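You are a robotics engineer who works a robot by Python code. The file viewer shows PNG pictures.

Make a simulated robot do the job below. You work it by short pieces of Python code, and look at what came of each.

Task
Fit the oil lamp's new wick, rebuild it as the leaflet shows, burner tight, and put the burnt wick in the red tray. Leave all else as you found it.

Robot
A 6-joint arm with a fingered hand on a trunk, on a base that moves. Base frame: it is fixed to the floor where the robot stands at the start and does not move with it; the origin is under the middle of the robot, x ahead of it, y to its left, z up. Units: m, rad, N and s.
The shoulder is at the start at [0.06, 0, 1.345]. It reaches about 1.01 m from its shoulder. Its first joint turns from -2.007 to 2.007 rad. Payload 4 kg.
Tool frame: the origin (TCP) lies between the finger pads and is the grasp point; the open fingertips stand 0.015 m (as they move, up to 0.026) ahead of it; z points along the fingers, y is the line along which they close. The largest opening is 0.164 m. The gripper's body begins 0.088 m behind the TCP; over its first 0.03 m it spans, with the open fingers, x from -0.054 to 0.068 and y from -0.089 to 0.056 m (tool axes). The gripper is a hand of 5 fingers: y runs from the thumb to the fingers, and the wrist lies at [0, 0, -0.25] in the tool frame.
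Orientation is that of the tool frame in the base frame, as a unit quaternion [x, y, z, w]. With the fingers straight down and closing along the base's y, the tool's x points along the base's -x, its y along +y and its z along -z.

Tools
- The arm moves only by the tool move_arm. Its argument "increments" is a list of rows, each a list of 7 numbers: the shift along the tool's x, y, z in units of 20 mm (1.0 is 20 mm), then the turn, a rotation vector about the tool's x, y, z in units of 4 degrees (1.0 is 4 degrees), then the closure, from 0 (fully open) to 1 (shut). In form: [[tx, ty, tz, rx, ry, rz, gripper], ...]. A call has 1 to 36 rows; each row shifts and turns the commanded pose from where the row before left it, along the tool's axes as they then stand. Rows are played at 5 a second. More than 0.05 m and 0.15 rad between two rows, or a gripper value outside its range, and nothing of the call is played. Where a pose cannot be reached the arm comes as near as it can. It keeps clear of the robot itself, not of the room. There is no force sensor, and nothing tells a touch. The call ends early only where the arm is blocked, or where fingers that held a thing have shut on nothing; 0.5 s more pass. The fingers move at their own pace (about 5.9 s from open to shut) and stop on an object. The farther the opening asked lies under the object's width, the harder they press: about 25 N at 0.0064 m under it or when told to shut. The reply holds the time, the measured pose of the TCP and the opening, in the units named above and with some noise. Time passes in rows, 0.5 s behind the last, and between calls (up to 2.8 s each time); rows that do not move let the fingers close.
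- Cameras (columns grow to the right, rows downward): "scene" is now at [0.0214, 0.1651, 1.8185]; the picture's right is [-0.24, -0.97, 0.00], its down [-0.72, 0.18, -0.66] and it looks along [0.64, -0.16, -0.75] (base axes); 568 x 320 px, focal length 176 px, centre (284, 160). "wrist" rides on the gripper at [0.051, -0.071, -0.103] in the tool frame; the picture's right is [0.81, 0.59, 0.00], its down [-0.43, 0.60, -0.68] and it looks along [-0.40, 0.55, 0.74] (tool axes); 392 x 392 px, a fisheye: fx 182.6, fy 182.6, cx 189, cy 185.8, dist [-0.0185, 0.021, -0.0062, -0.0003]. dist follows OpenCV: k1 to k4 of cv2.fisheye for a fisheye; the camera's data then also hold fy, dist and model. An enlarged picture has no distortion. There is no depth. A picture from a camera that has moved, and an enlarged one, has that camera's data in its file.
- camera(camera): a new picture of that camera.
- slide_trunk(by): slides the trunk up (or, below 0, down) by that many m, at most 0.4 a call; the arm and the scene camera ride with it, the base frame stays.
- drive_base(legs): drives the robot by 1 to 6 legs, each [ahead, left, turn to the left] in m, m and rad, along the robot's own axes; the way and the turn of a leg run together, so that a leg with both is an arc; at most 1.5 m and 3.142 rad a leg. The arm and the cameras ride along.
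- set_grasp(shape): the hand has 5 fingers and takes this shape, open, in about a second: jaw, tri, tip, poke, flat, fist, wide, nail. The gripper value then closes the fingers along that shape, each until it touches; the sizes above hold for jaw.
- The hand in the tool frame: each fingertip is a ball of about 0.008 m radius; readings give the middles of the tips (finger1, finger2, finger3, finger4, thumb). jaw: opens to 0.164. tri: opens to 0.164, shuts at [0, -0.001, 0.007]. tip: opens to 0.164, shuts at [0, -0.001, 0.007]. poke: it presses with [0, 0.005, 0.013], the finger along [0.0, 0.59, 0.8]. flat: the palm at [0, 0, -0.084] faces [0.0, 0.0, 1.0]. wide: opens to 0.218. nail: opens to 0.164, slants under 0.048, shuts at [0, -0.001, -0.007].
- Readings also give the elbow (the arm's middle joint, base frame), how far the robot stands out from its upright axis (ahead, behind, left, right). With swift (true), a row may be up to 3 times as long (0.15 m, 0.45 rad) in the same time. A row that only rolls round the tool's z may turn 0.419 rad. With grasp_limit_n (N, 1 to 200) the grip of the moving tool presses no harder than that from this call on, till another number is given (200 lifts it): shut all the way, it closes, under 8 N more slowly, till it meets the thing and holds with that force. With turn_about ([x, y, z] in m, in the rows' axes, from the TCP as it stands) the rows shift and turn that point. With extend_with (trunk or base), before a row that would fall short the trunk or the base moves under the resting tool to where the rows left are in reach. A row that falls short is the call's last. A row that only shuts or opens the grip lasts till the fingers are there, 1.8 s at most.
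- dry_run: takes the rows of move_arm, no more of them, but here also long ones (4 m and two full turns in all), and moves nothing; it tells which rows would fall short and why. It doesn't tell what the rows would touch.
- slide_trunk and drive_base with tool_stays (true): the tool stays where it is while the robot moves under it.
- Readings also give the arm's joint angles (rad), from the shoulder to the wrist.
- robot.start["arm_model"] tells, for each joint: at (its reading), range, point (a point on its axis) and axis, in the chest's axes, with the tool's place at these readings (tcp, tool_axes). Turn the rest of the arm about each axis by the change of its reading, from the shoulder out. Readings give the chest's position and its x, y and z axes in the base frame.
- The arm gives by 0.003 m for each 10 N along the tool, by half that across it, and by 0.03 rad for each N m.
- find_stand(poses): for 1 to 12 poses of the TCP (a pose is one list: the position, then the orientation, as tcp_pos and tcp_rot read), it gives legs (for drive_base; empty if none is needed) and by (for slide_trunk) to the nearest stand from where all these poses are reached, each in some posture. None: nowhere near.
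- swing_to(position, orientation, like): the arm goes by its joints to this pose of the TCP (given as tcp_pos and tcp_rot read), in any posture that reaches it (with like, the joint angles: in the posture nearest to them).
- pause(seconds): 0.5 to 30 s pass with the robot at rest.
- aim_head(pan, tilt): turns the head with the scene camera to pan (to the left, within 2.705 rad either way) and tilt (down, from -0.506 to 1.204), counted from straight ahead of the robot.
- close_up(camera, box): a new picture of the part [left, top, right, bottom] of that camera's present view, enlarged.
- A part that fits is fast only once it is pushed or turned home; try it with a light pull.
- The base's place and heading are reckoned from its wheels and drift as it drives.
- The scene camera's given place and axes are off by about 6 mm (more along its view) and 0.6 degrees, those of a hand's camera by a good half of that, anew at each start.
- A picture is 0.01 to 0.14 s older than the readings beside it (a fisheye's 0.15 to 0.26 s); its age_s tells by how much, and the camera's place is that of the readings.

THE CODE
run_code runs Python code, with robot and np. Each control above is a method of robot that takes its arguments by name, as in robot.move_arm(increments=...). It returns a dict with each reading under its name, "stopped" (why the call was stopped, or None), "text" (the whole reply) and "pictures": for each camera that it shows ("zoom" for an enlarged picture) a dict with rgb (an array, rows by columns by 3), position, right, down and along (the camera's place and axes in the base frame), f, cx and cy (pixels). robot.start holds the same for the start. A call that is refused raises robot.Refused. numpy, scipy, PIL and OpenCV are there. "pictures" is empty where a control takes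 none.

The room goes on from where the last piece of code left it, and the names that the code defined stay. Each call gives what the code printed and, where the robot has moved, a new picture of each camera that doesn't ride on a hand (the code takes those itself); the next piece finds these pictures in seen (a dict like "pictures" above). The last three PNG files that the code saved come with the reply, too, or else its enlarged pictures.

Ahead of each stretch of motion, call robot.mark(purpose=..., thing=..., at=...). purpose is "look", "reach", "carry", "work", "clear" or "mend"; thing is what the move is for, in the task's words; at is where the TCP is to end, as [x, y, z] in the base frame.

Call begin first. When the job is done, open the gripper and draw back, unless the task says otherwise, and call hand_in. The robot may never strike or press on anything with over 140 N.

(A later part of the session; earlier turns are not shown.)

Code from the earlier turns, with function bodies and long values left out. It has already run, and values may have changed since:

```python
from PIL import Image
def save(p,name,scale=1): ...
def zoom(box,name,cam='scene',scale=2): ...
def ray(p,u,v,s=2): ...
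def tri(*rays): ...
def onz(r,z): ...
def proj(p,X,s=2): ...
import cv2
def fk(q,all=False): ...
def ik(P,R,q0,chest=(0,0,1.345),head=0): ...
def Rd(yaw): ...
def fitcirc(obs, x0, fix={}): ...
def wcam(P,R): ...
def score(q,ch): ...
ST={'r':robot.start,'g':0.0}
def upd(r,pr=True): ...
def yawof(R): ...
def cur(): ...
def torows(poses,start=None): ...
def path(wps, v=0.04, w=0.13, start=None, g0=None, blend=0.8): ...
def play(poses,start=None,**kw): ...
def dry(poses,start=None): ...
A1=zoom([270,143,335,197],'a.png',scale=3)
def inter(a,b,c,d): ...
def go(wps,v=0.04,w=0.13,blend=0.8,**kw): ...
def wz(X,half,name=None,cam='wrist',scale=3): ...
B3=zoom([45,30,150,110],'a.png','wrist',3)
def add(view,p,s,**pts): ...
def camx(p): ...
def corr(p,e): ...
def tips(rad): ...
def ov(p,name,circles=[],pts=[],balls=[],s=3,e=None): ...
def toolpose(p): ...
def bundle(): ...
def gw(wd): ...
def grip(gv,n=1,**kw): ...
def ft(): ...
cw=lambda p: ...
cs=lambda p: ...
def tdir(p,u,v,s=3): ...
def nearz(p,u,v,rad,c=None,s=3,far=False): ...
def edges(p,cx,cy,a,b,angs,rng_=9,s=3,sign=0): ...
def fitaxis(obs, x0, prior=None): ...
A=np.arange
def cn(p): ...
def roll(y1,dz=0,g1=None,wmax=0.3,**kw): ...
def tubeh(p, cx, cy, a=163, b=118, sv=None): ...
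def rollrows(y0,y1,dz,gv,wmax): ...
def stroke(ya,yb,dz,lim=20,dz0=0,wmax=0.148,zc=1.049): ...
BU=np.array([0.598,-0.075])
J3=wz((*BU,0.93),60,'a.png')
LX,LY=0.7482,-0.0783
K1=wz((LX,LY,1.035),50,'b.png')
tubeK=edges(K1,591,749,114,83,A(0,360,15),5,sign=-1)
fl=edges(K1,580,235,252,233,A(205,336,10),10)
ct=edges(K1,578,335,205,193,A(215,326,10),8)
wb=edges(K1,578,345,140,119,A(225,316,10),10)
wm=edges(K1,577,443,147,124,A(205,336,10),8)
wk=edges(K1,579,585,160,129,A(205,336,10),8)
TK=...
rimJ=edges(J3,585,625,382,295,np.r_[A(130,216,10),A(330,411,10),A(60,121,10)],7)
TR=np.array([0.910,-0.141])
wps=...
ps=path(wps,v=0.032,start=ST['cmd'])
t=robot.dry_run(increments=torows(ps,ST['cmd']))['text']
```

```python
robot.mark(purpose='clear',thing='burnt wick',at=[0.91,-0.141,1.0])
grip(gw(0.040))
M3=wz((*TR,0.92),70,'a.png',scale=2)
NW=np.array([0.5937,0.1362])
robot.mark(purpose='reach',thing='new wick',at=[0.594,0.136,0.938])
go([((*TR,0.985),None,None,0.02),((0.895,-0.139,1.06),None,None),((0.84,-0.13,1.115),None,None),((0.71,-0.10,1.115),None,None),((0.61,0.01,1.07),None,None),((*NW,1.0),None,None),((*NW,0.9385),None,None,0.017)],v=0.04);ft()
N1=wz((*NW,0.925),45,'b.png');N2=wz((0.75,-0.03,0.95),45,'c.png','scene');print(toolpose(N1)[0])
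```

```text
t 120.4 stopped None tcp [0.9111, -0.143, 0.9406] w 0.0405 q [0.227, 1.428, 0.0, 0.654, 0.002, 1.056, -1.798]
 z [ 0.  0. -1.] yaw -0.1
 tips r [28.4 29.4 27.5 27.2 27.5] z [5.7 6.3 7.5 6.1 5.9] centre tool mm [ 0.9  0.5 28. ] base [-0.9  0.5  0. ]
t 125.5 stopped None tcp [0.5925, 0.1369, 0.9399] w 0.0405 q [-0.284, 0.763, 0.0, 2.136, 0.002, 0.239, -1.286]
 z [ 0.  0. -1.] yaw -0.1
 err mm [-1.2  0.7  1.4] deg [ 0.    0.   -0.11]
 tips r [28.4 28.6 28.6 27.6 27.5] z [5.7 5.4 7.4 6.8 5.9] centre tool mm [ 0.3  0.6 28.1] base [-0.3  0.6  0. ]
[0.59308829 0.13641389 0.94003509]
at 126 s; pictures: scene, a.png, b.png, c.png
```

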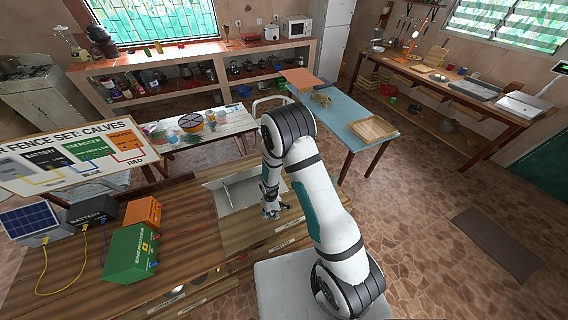

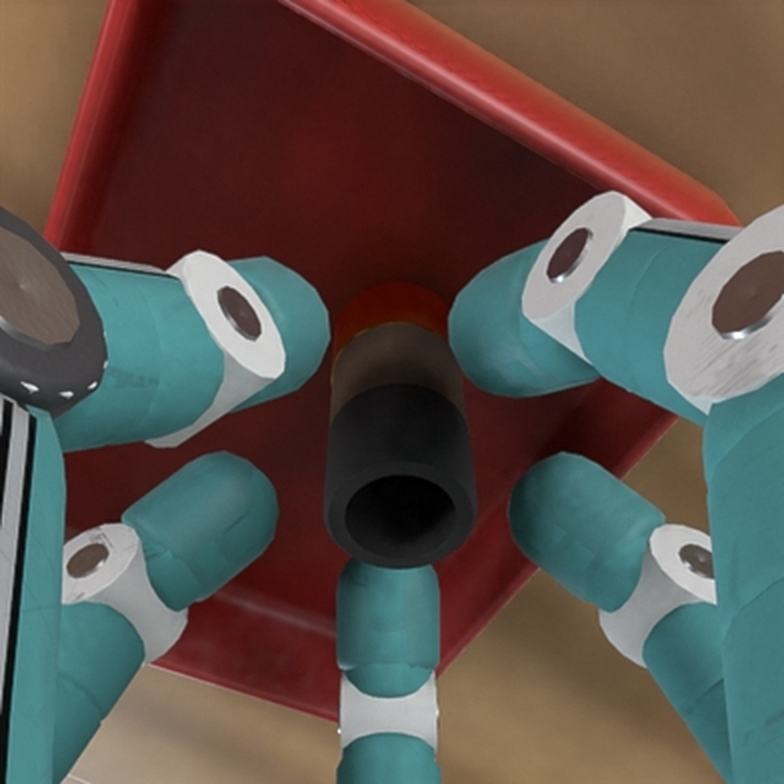

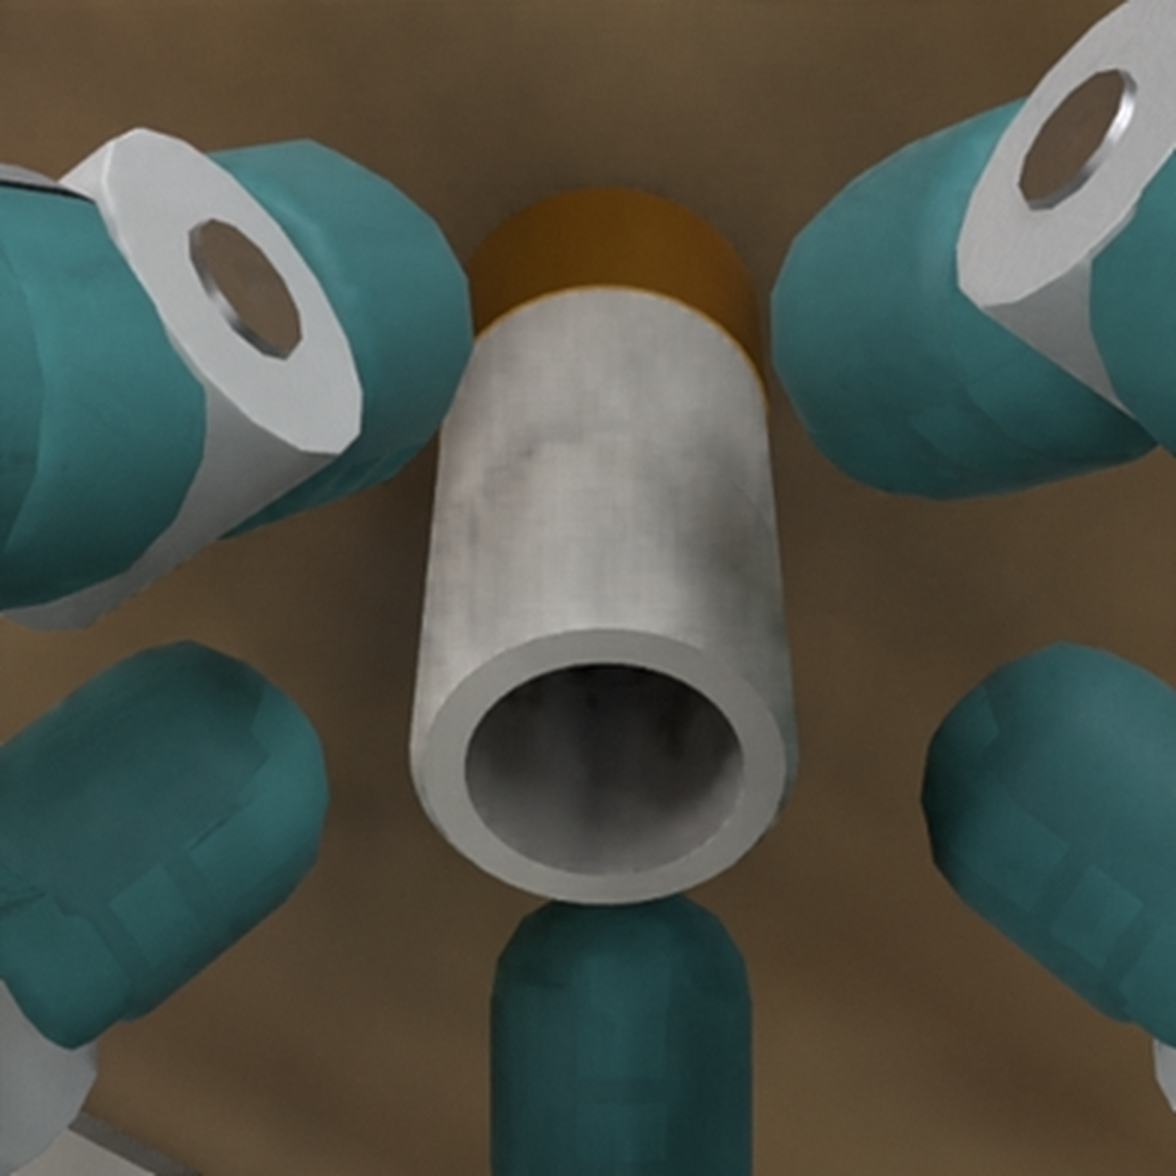

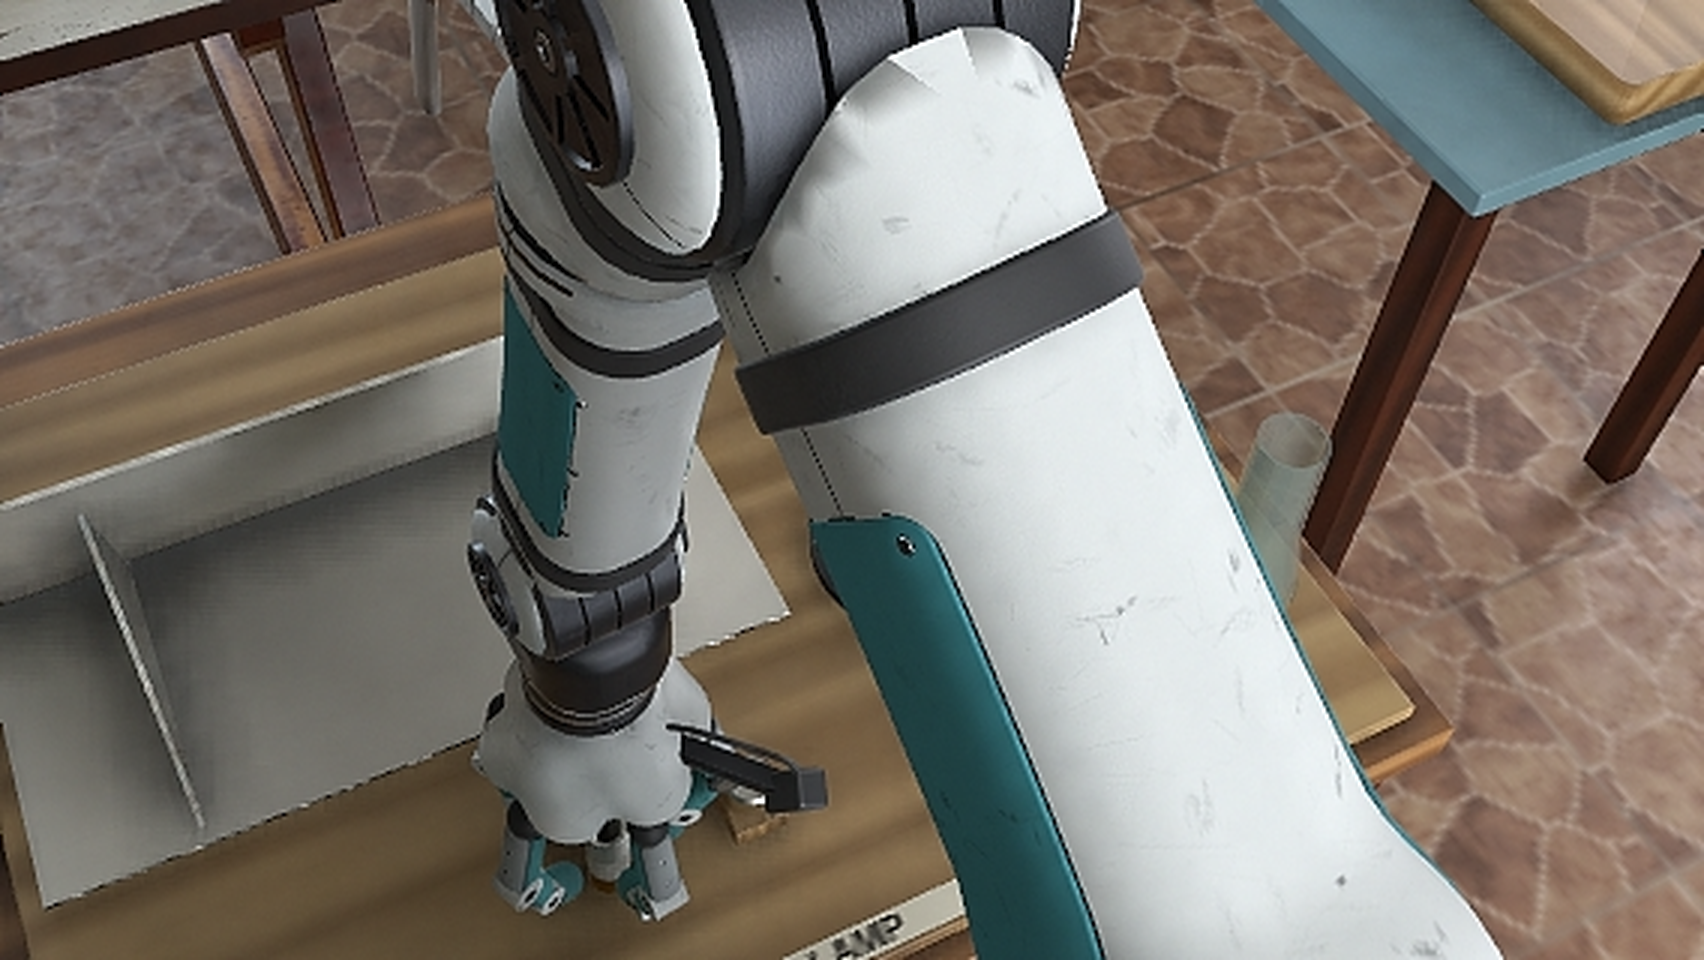

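```python
inN=edges(N1,604,768,140,106,A(0,360,15),6,sign=1)
bN=edges(N1,605,338,153,152,A(215,336,10),8);mN=edges(N1,604,433,166,149,A(222,341,10),6,sign=-1)
WN=fitaxis([(cn(N1),inN,0,'ri'),(cn(N1),bN,'hb','rb'),(cn(N1),mN,'hm','rm')],dict(x=NW[0],y=NW[1],z=.943,tx=0,ty=0,ri=.0078,hb=-.051,rb=.0115,hm=-.036,rm=.0113),dict(tx=(0,0.001),ty=(0,0.001),hb=(-0.0508,0.0001)))
print(ST['cmd'][0])
```

```text
{'x': 0.5956, 'y': 0.1371, 'z': 0.9396, 'tx': 0.0006, 'ty': -0.0005, 'ri': 0.0081, 'hb': -0.0508, 'rb': 0.0116, 'hm': -0.0363, 'rm': 0.0117} rms 0.32
[0.5937 0.1362 0.9385]
at 126 s; pictures: none, as the robot has not moved
```

```python
WN=fitaxis([(cn(N1),inN,0,'ri'),(cn(N1),bN,'hb','rb'),(cn(N1),mN,'hm','rm')],dict(x=NW[0],y=NW[1],z=.943,tx=0,ty=0,ri=.0078,hb=-.051,rb=.0115,hm=-.036,rm=.0113),dict(tx=(0,0.001),ty=(0,0.001),hb=(-0.050,0.00002)))
go([((WN['x'],WN['y'],0.9365),None,gw(0.033))],blend=0)
grip(1,grasp_limit_n=8)
N3=wz((*NW,0.925),45,'a.png')
robot.mark(purpose='carry',thing='new wick',at=[LX,LY,1.046])
P=ST['cmd'][0]
if 0.010<ST['r']['grip_width']<0.026:
    go([((P[0],P[1],0.96),None,None,0.012),((P[0],0.12,1.03),None,None),((0.62,0.0,1.11),None,None),((0.69,-0.078,1.125),None,None),((0.7475,-0.078,1.122),None,None,0.025),((0.7475,-0.078,1.112),None,None,0.008)],v=0.035);ft()
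    O1=wz((LX,LY,1.075),45,'b.png');O2=wz((0.79,-0.09,1.02),24,'c.png','scene');print(toolpose(O1)[0])
```

```text
{'x': 0.5948, 'y': 0.136, 'z': 0.9412, 'tx': 0.0006, 'ty': -0.0005, 'ri': 0.008, 'hb': -0.05, 'rb': 0.0114, 'hm': -0.0357, 'rm': 0.0115} rms 0.31
t 126.4 stopped None tcp [0.5935, 0.1361, 0.9357] w 0.0355 q [-0.283, 0.771, 0.0, 2.129, 0.002, 0.237, -1.288]
 z [ 0.  0. -1.] yaw -0.1
 err mm [-1.3  0.1 -0.8] deg [ 0.    0.   -0.11]
t 127.9 stopped None tcp [0.5935, 0.1361, 0.9357] w 0.0195 q [-0.283, 0.771, 0.0, 2.131, 0.002, 0.237, -1.288]
 z [ 0.002 -0.    -1.   ] yaw -0.1
 tips r [17.7 16.9 15.8 15.7 16.2] z [6.1 6.3 6.3 5.7 6.3] centre tool mm [ 1.1 -0.  16.5] base [-1.1 -0.   0. ]
t 131.7 stopped None tcp [0.7467, -0.0773, 1.1123] w 0.0194 q [0.182, 0.606, 0.0, 1.726, 0.002, 0.808, -1.751]
 z [ 0.  0. -1.] yaw -0.1
 err mm [-0.8  0.7  0.3] deg [ 0.    0.   -0.11]
 tips r [17.7 16.9 15.8 15.7 16.2] z [6.1 6.3 6.3 5.7 6.3] centre tool mm [ 1.1 -0.  16.5] base [-1.1 -0.   0. ]
[ 0.74688991 -0.07825125  1.11152892]
at 132 s; pictures: scene, a.png, b.png, c.png
```

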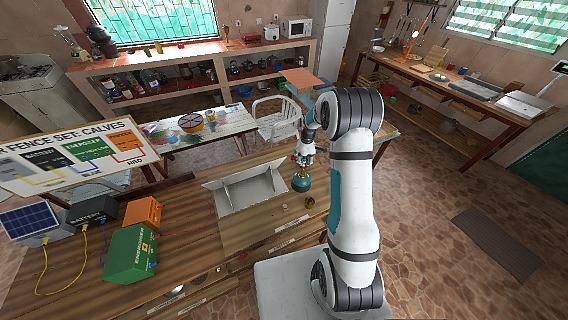

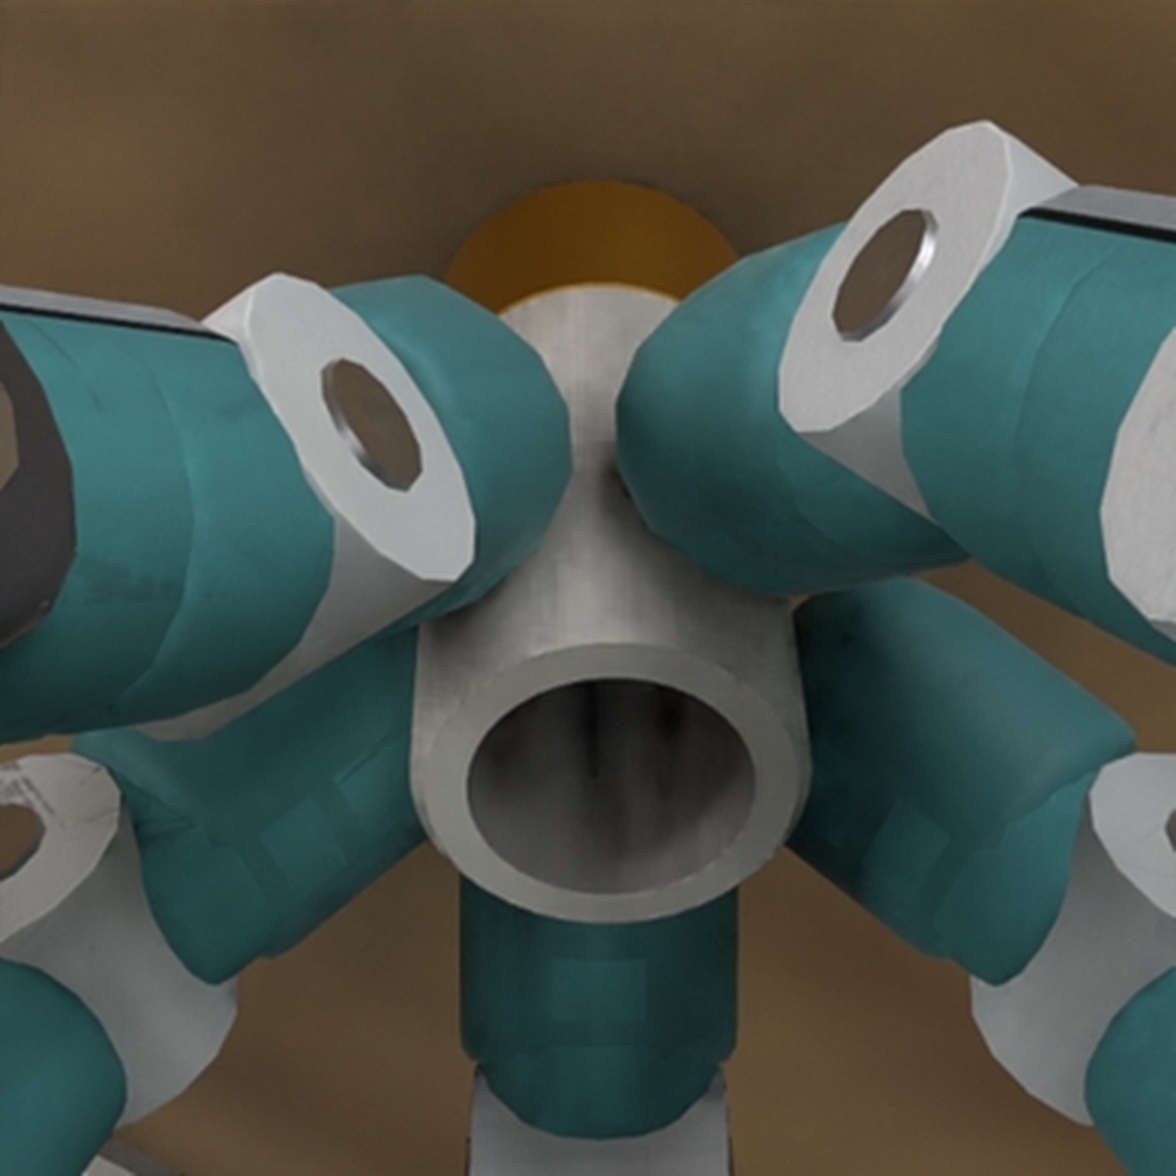

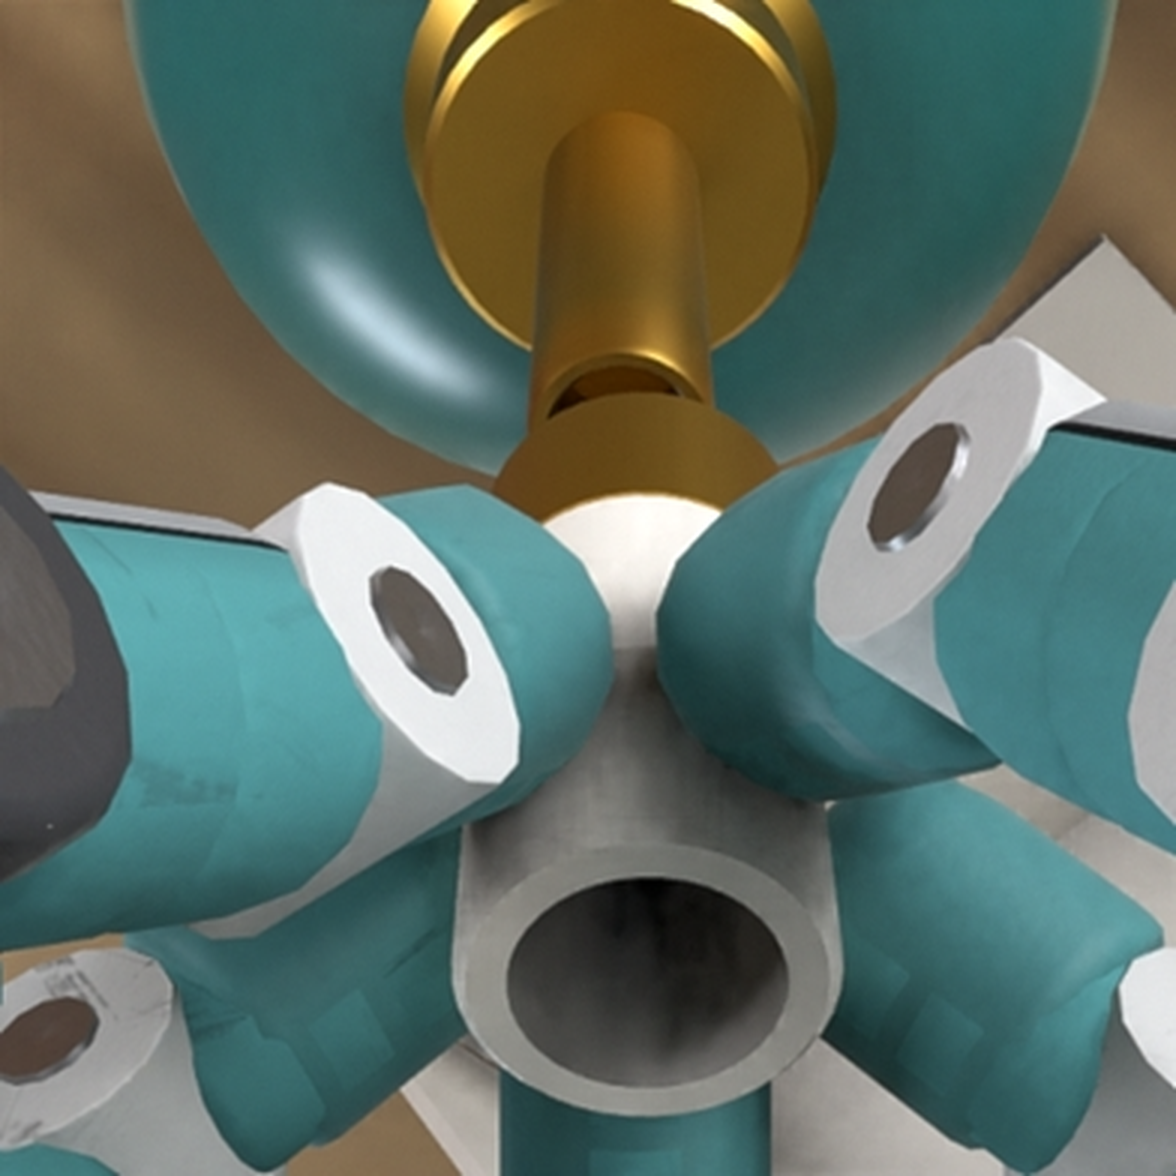

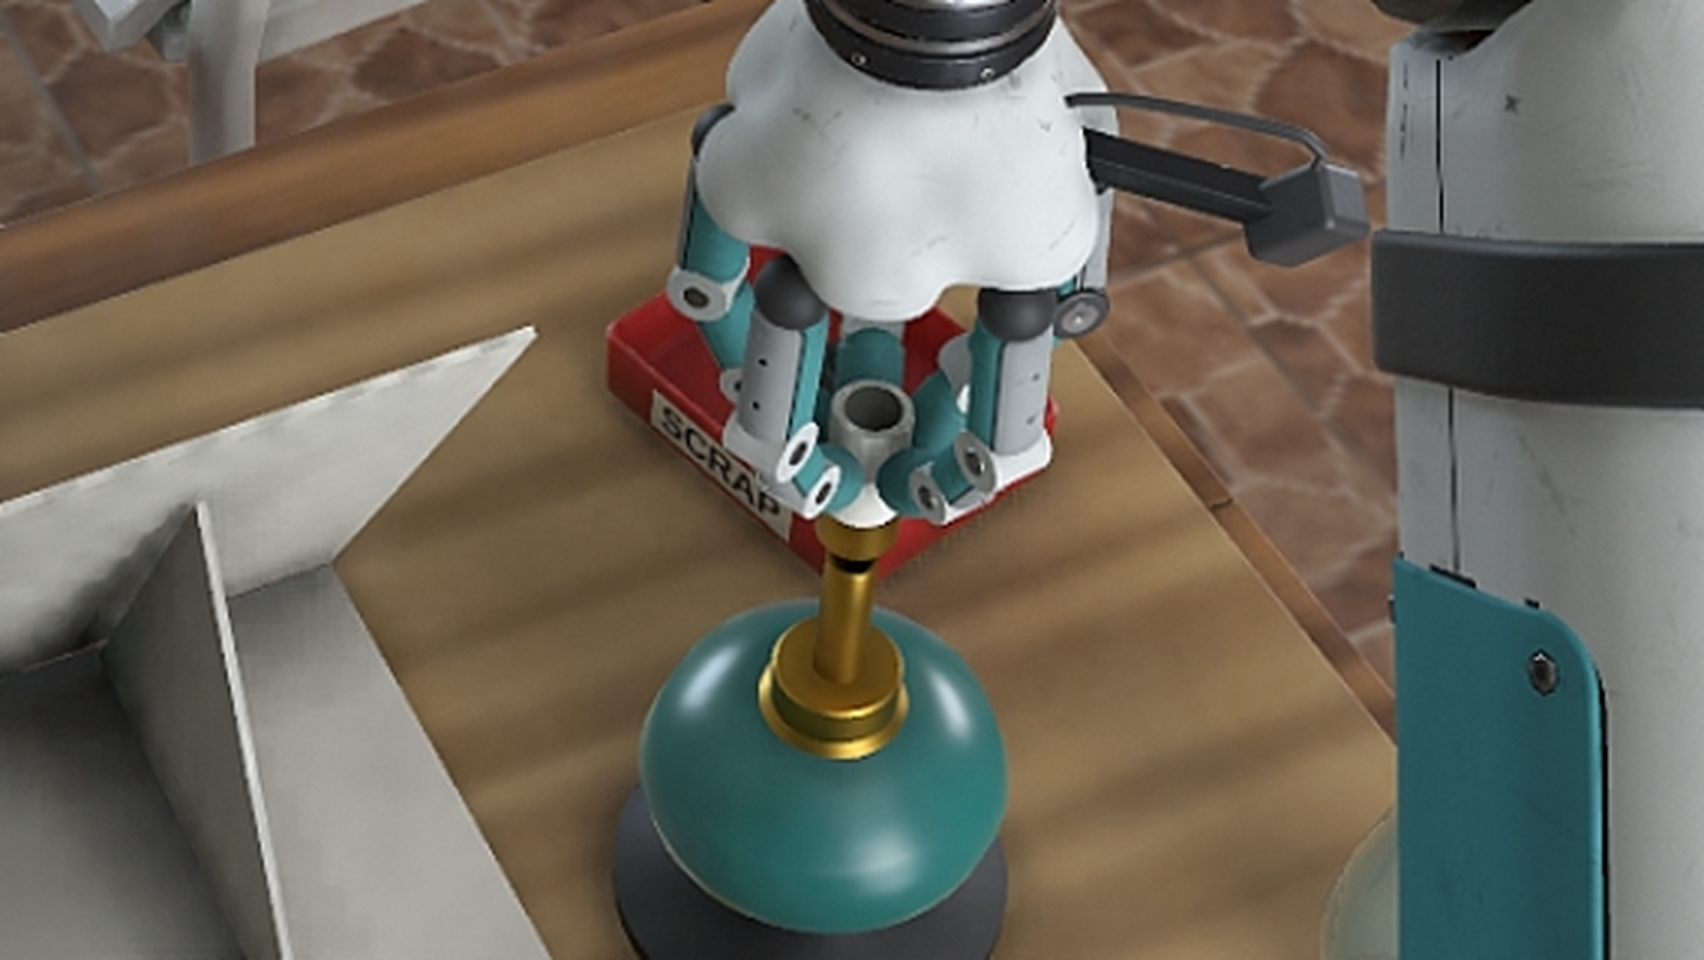

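```python
def wickfit(p,ine,be,me,x0):
    D=fitaxis([(cn(p),ine,0,WN['ri']),(cn(p),be,WN['hb'],WN['rb']),(cn(p),me,WN['hm'],WN['rm'])],dict(x=x0[0],y=x0[1],z=x0[2],tx=0,ty=0))
    b=np.array([D['x']+D['tx']*WN['hb'],D['y']+D['ty']*WN['hb'],D['z']+WN['hb']]);print(' foot',b.round(4));return D,b
inO=edges(O1,648,982,141,105,A(0,360,15),6,sign=1);bO=edges(O1,637,547,153,156,np.r_[A(207,228,5),A(245,290,8),A(305,330,5)],6);mO=edges(O1,638,641,166,149,A(238,299,6),6,sign=-1)
WO,fb=wickfit(O1,inO,bO,mO,(LX,LY,1.117))
ctO=edges(O1,621,183,190,190,np.r_[A(125,240,10),A(300,420,10)],8)
flO=edges(O1,620,112,216,216,np.r_[A(160,206,8),A(335,375,8)],8)
tO=edges(O1,622,432,81,68,A(215,320,10),6,sign=1)
def show(p,name,*sets):
    im=np.ascontiguousarray(cv2.resize(p['rgb'].astype(np.uint8),None,fx=3,fy=3,interpolation=cv2.INTER_CUBIC))
    for s_ in sets:
        for u,v in s_: cv2.circle(im,(int(round(u)),int(round(v))),1,(255,0,255),-1)
    Image.fromarray(im).save(name)
show(O1,'a.png',inO,bO,mO,ctO,flO,tO)
TO=fitaxis([(cn(O1),tO,0,0.0060),(cn(O1),flO,TK['hf'],TK['rf'])],dict(x=LX,y=LY,z=1.052,tx=0,ty=0),dict(tx=(0,0.002),ty=(0,0.002),z=(1.0515,0.001)))
for zz in (1.0505,1.0515,1.0525): print(fitcirc([(cn(O1),3,tO)],[LX,LY,zz,.006],{2:zz,3:0.006}),fitcirc([(cn(O1),3,flO)],[LX,LY,zz,.022],{2:zz+TK['hf']}))
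O3=wz((LX,LY,1.06),10,'b.png','scene')
ov(O1,'c.png',circles=[(TO['x'],TO['y'],TO['z'],.0071),(TO['x'],TO['y'],TO['z']+TK['hc'],.0071),(TO['x'],TO['y'],TO['z']+TK['hc'],TK['rc']),(*fb,WN['rb'])],e=None) if False else None
q=cn(O1);ov(q,'c.png',circles=[(TO['x'],TO['y'],TO['z'],.0071),(TO['x'],TO['y'],TO['z']+TK['hc'],.0071),(TO['x'],TO['y'],TO['z']+TK['hc'],TK['rc']),(*fb,WN['rb'])])
```

```text
{'x': 0.7469, 'y': -0.0776, 'z': 1.119, 'tx': -0.0032, 'ty': -0.0} rms 0.58
 foot [ 0.747  -0.0776  1.069 ]
{'x': 0.7487, 'y': -0.0776, 'z': 1.0514, 'tx': 0.0009, 'ty': 0.0001} rms 0.28
(array([ 0.7489, -0.0772,  1.0505,  0.006 ]), 0.0001) (array([ 0.7488, -0.0773,  0.984 ,  0.0223]), 0.0)
(array([ 0.7486, -0.0776,  1.0515,  0.006 ]), 0.0001) (array([ 0.7485, -0.0776,  0.985 ,  0.0222]), 0.0)
(array([ 0.7483, -0.078 ,  1.0525,  0.006 ]), 0.0001) (array([ 0.7483, -0.0779,  0.986 ,  0.0221]), 0.0)
at 132 s; pictures: a.png, b.png, c.png
```

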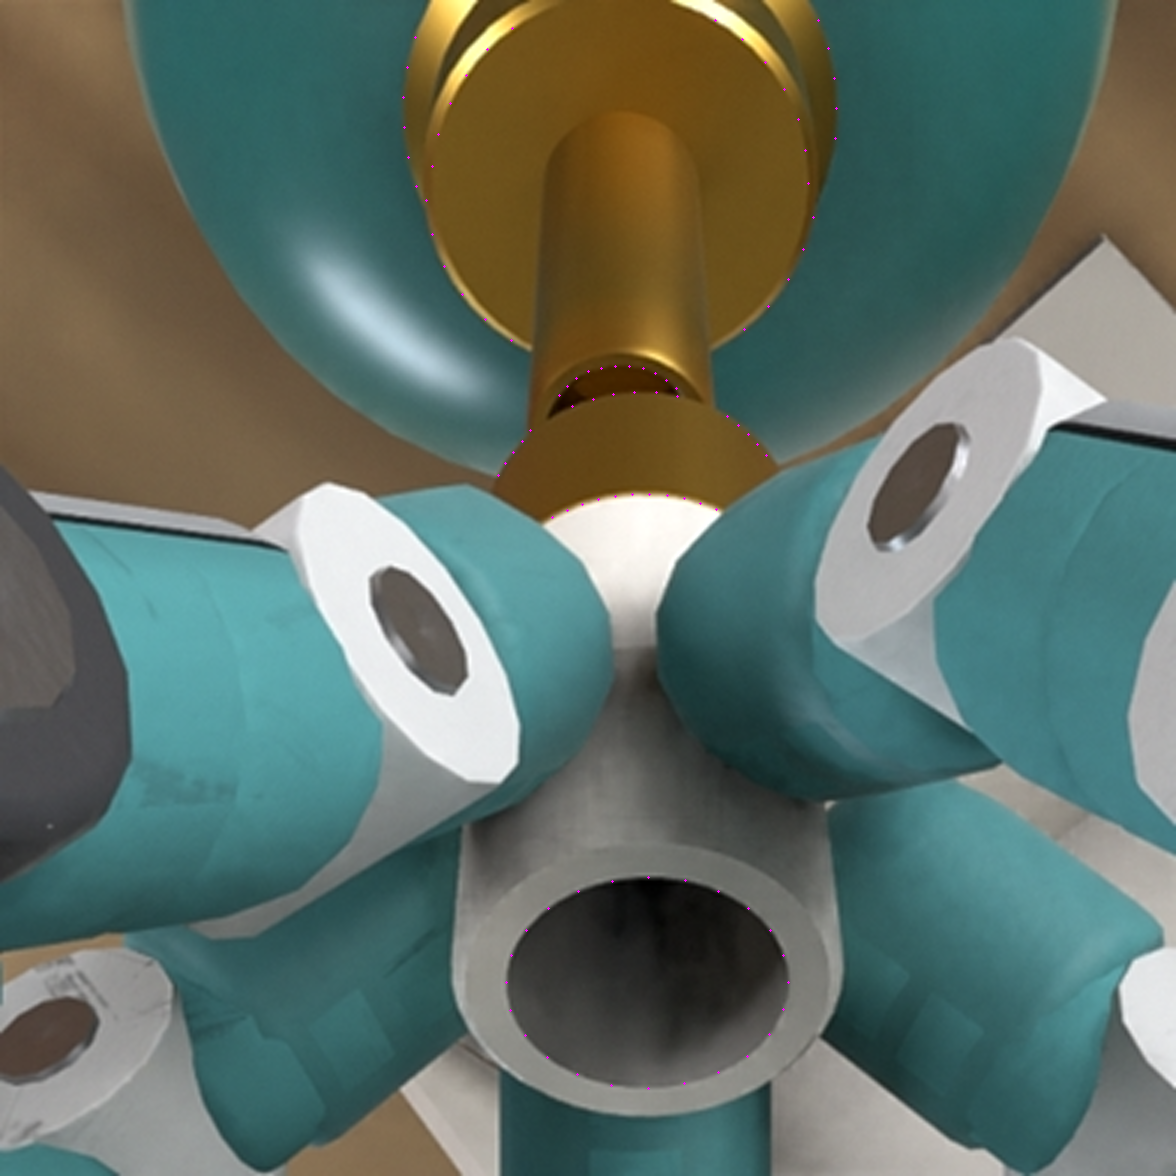

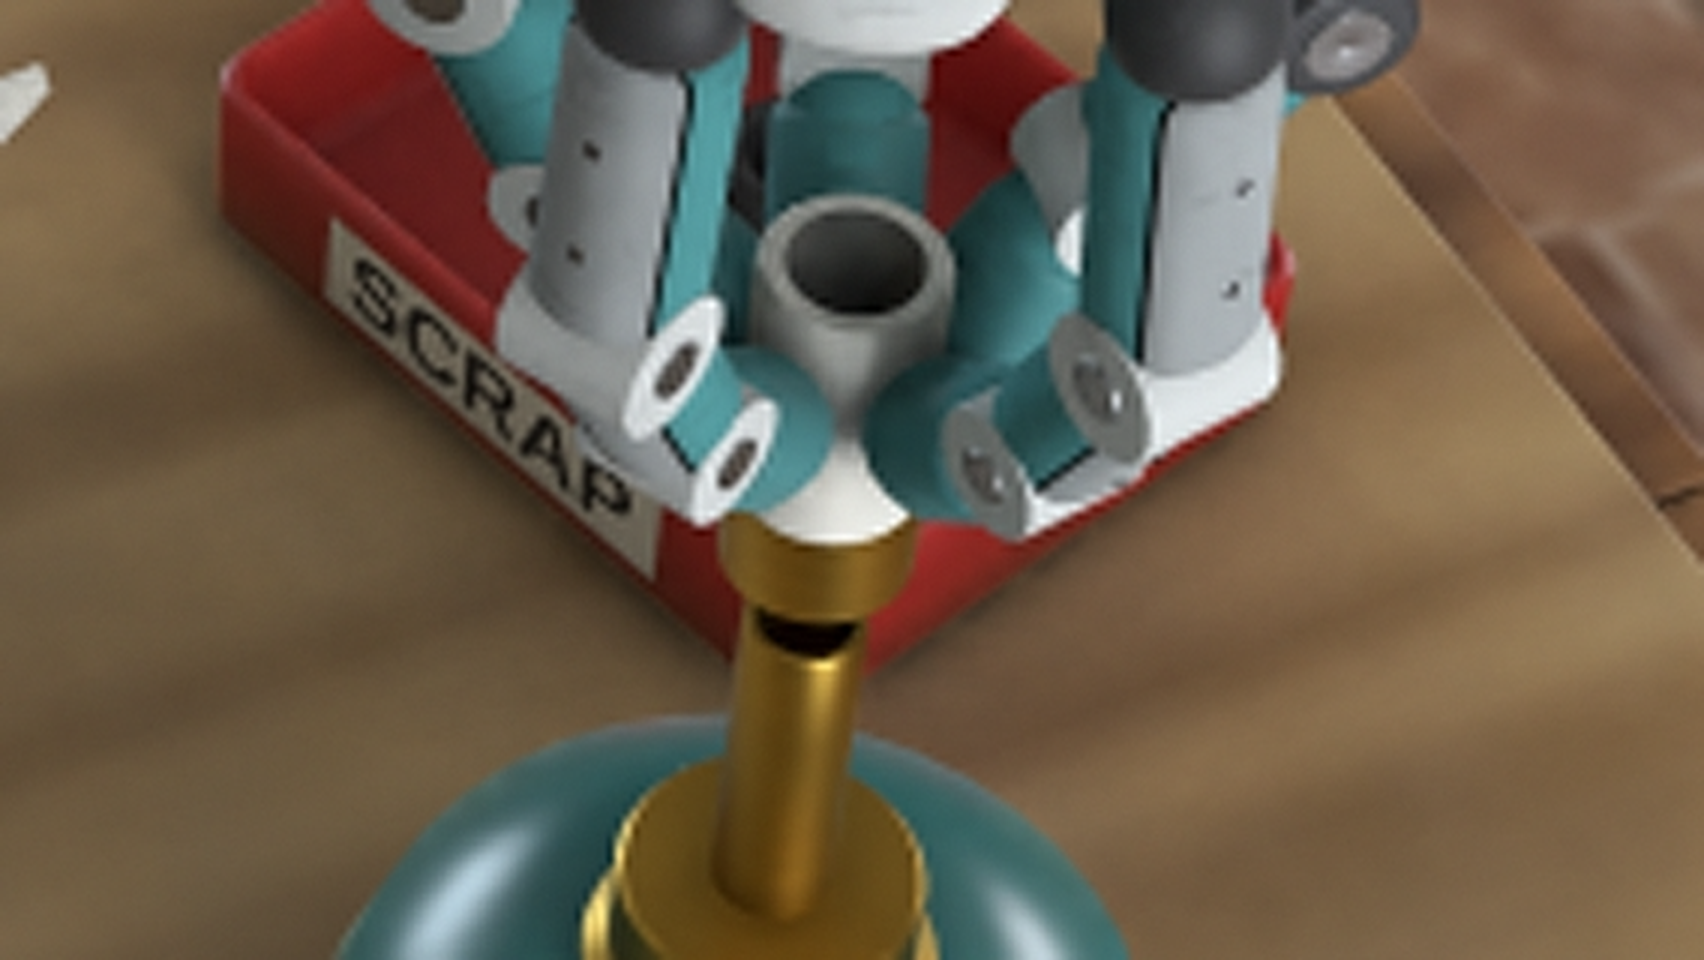

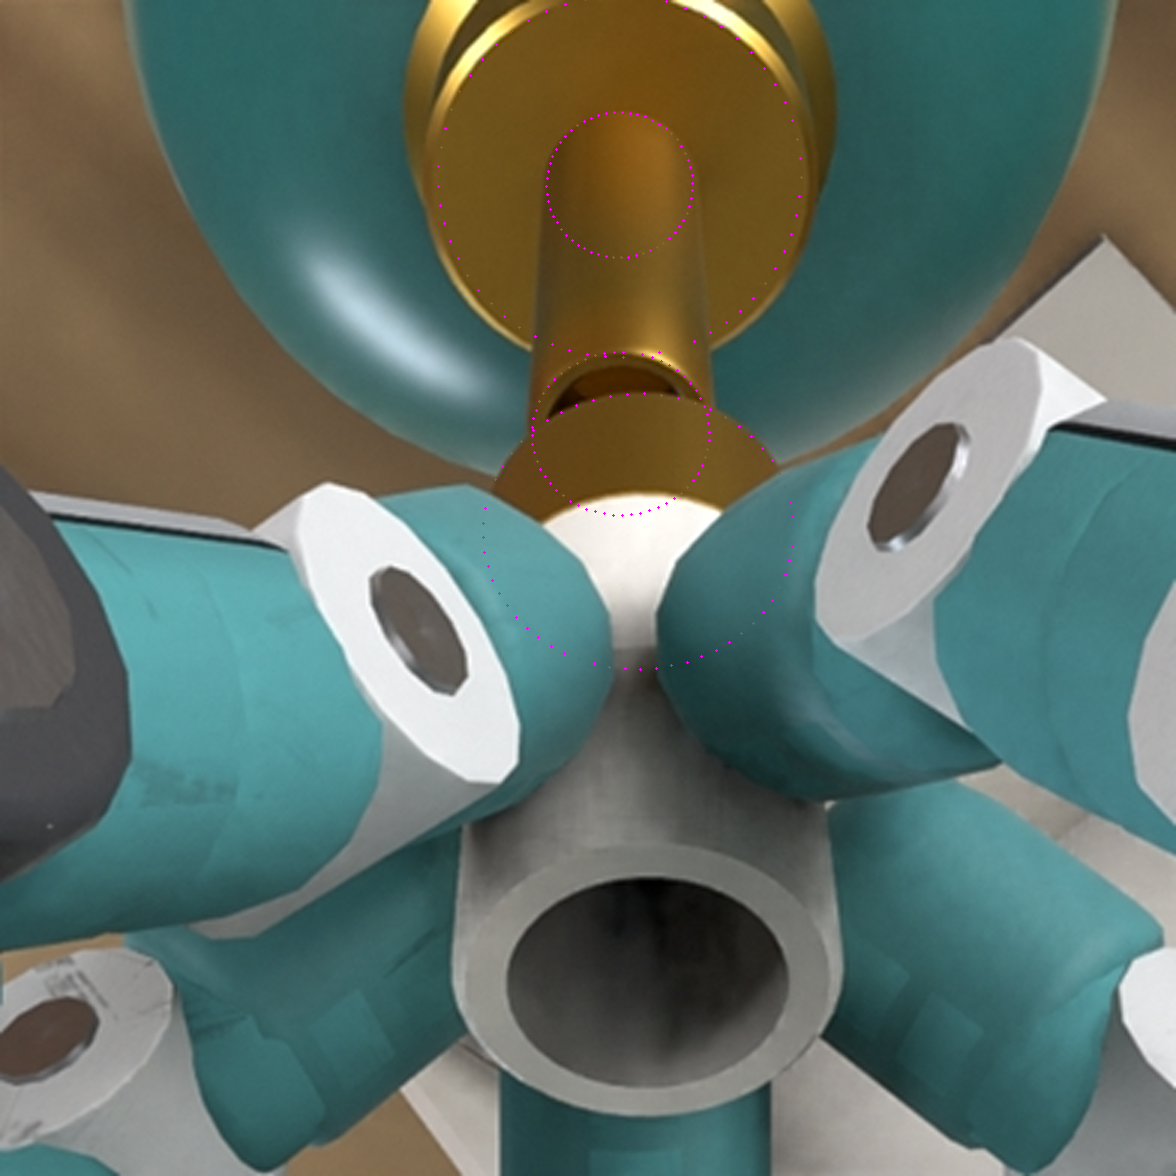

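```python
def medges(q,c,rad,angs,rng_=6,sign=0,s=3):
    # edge points near the projection of a level circle; angles in the picture (270 = top)
    a=np.linspace(0,2*np.pi,72,endpoint=False);uv=proj(q,np.stack([c[0]+rad*np.cos(a),c[1]+rad*np.sin(a),np.full(72,c[2])],1),s)
    lo,hi=uv.min(0),uv.max(0);return edges(q,*(lo+hi)/2,*(hi-lo)/2,angs,rng_,s,sign)
def inside(e): return e[(e>6).all(1)&(e<1170).all(1)]
WOFF=np.array([WO['x'],WO['y'],WO['z']])-ST['cmd'][0]
def lampfit(p,angs,c=(0.7487,-0.0776),z=1.0515,name=None):
    q=cn(p);c=np.array(c)
    for rg in (14,5):
        e=inside(medges(q,(*c,z+TK['hf']),TK['rf'],angs,rg));f,er=fitcirc([(q,3,e)],[*c,z,.022],{2:z+TK['hf']});c=f[:2]
    f2,_=fitcirc([(q,3,e)],[*c,z+TK['hf'],.022],{3:TK['rf']})
    print('lamp',f,er,'free z',f2);return f,e
go([((0.7491,-0.078,1.104),None,None,0.005),((0.7491,-0.078,1.097),None,None,0.004)],blend=0.5)
O4=wz((LX,LY,1.04),38,None);f,e=lampfit(O4,A(165,376,10))
fc=ST['cmd'][0]+WOFF+[0.0001,0,-0.05];eb=medges(cn(O4),fc,WN['rb'],np.r_[A(207,228,5),A(245,290,8),A(310,330,5)]);print('foot',fc.round(4),fitcirc([(cn(O4),3,eb)],[*fc,.0114],{2:fc[2],3:WN['rb']}))
show(O4,'a.png',e,eb);O5=wz((LX,LY,1.06),10,'b.png','scene',2)
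```

```text
t 133.3 stopped None tcp [0.7492, -0.0787, 1.0958] w 0.0194 q [0.182, 0.639, 0.0, 1.717, 0.002, 0.782, -1.751]
 z [ 0.002 -0.    -1.   ] yaw -0.1
 err mm [ 0.1 -0.7 -1.2] deg [ 0.   -0.11 -0.11]
lamp [ 0.7482 -0.0771  0.985   0.0223] 0.0 free z [ 0.748  -0.0774  0.986   0.0222]
foot [ 0.7486 -0.0776  1.054 ] (array([ 0.7485, -0.0776,  1.054 ,  0.0114]), 0.0001)
at 133 s; pictures: scene, a.png, b.png
```

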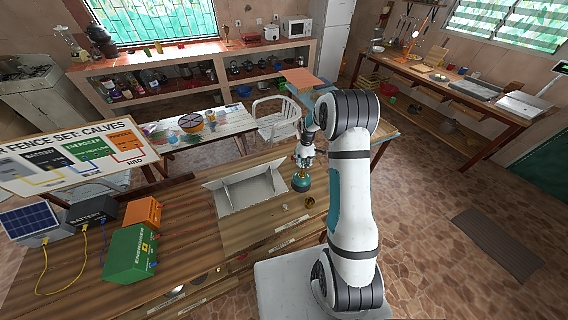

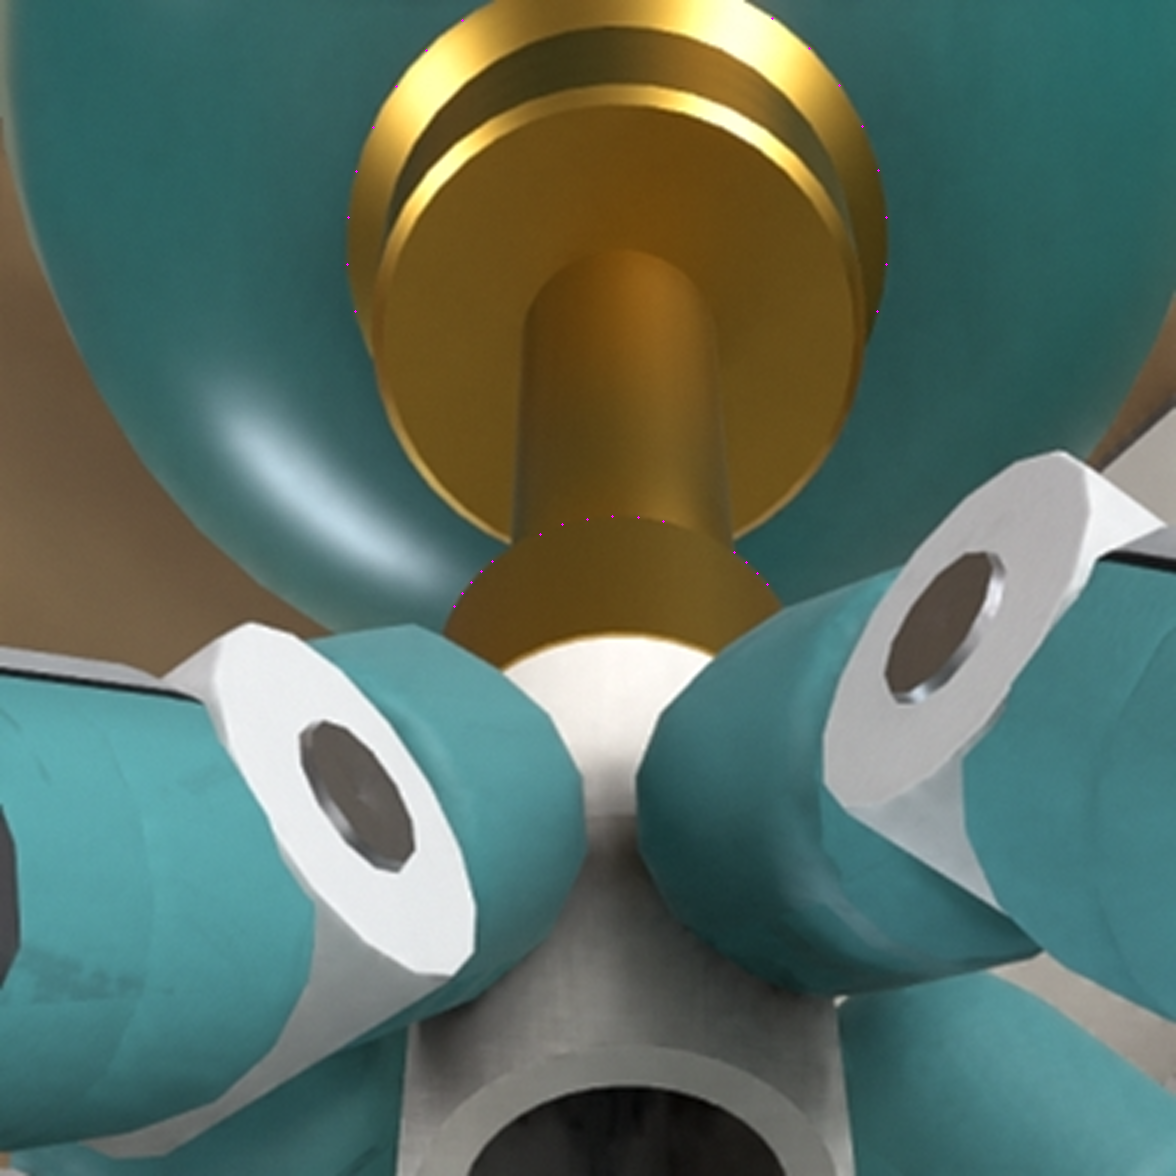

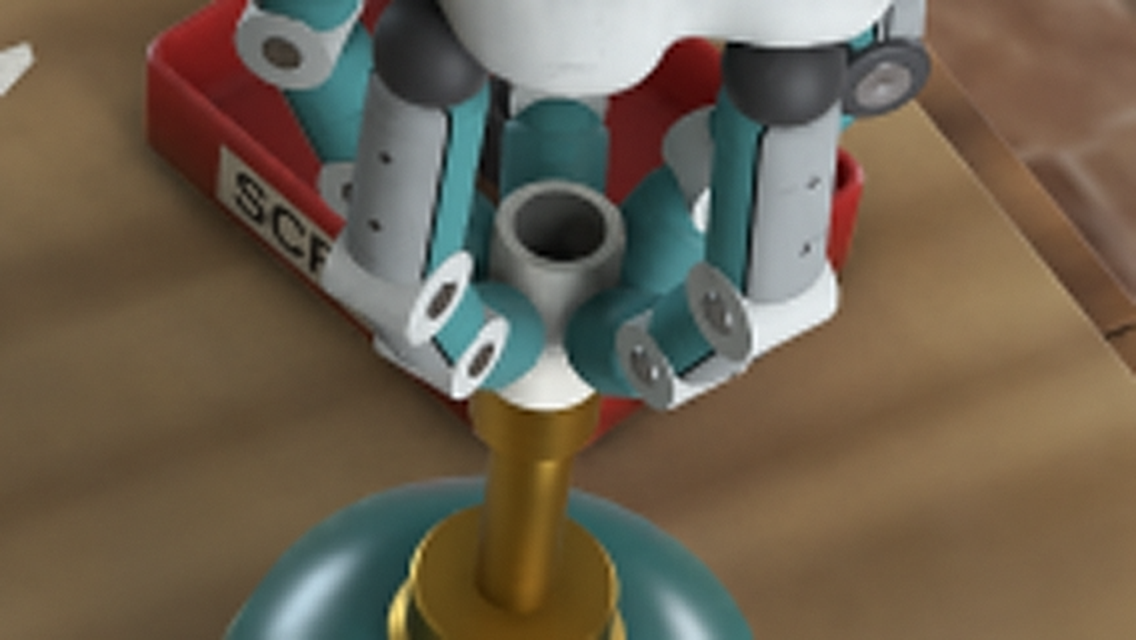

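```python
go([((0.7488,-0.0777,1.096),None,None,0.0015),((0.7488,-0.0777,1.087),None,None,0.0025)],blend=0.5);ft()
O6=wz((LX,LY,1.04),48,None);f,e=lampfit(O6,A(175,366,10))
fc=ST['cmd'][0]+WOFF+[0.0001,0,-0.05]
ov(cn(O6),'a.png',circles=[f,(*fc,WN['rb']),(*(ST['cmd'][0]+WOFF),WN['ri'])]);O5=wz((LX,LY,1.06),10,'b.png','scene',2)
```

```text
t 135.0 stopped None tcp [0.7473, -0.0787, 1.0865] w 0.0196 q [0.182, 0.653, 0.0, 1.724, 0.002, 0.763, -1.752]
 z [ 0.002 -0.    -1.   ] yaw -0.1
 err mm [-1.5 -1.  -0.5] deg [ 0.   -0.11 -0.11]
 tips r [17.7 16.9 15.8 15.7 16.2] z [6.1 6.3 6.3 5.7 6.3] centre tool mm [ 1.1 -0.  16.5] base [-1.1 -0.   0. ]
lamp [ 0.7491 -0.0762  0.985   0.0223] 0.0001 free z [ 0.7488 -0.0766  0.9863  0.0222]
at 135 s; pictures: scene, a.png, b.png
```

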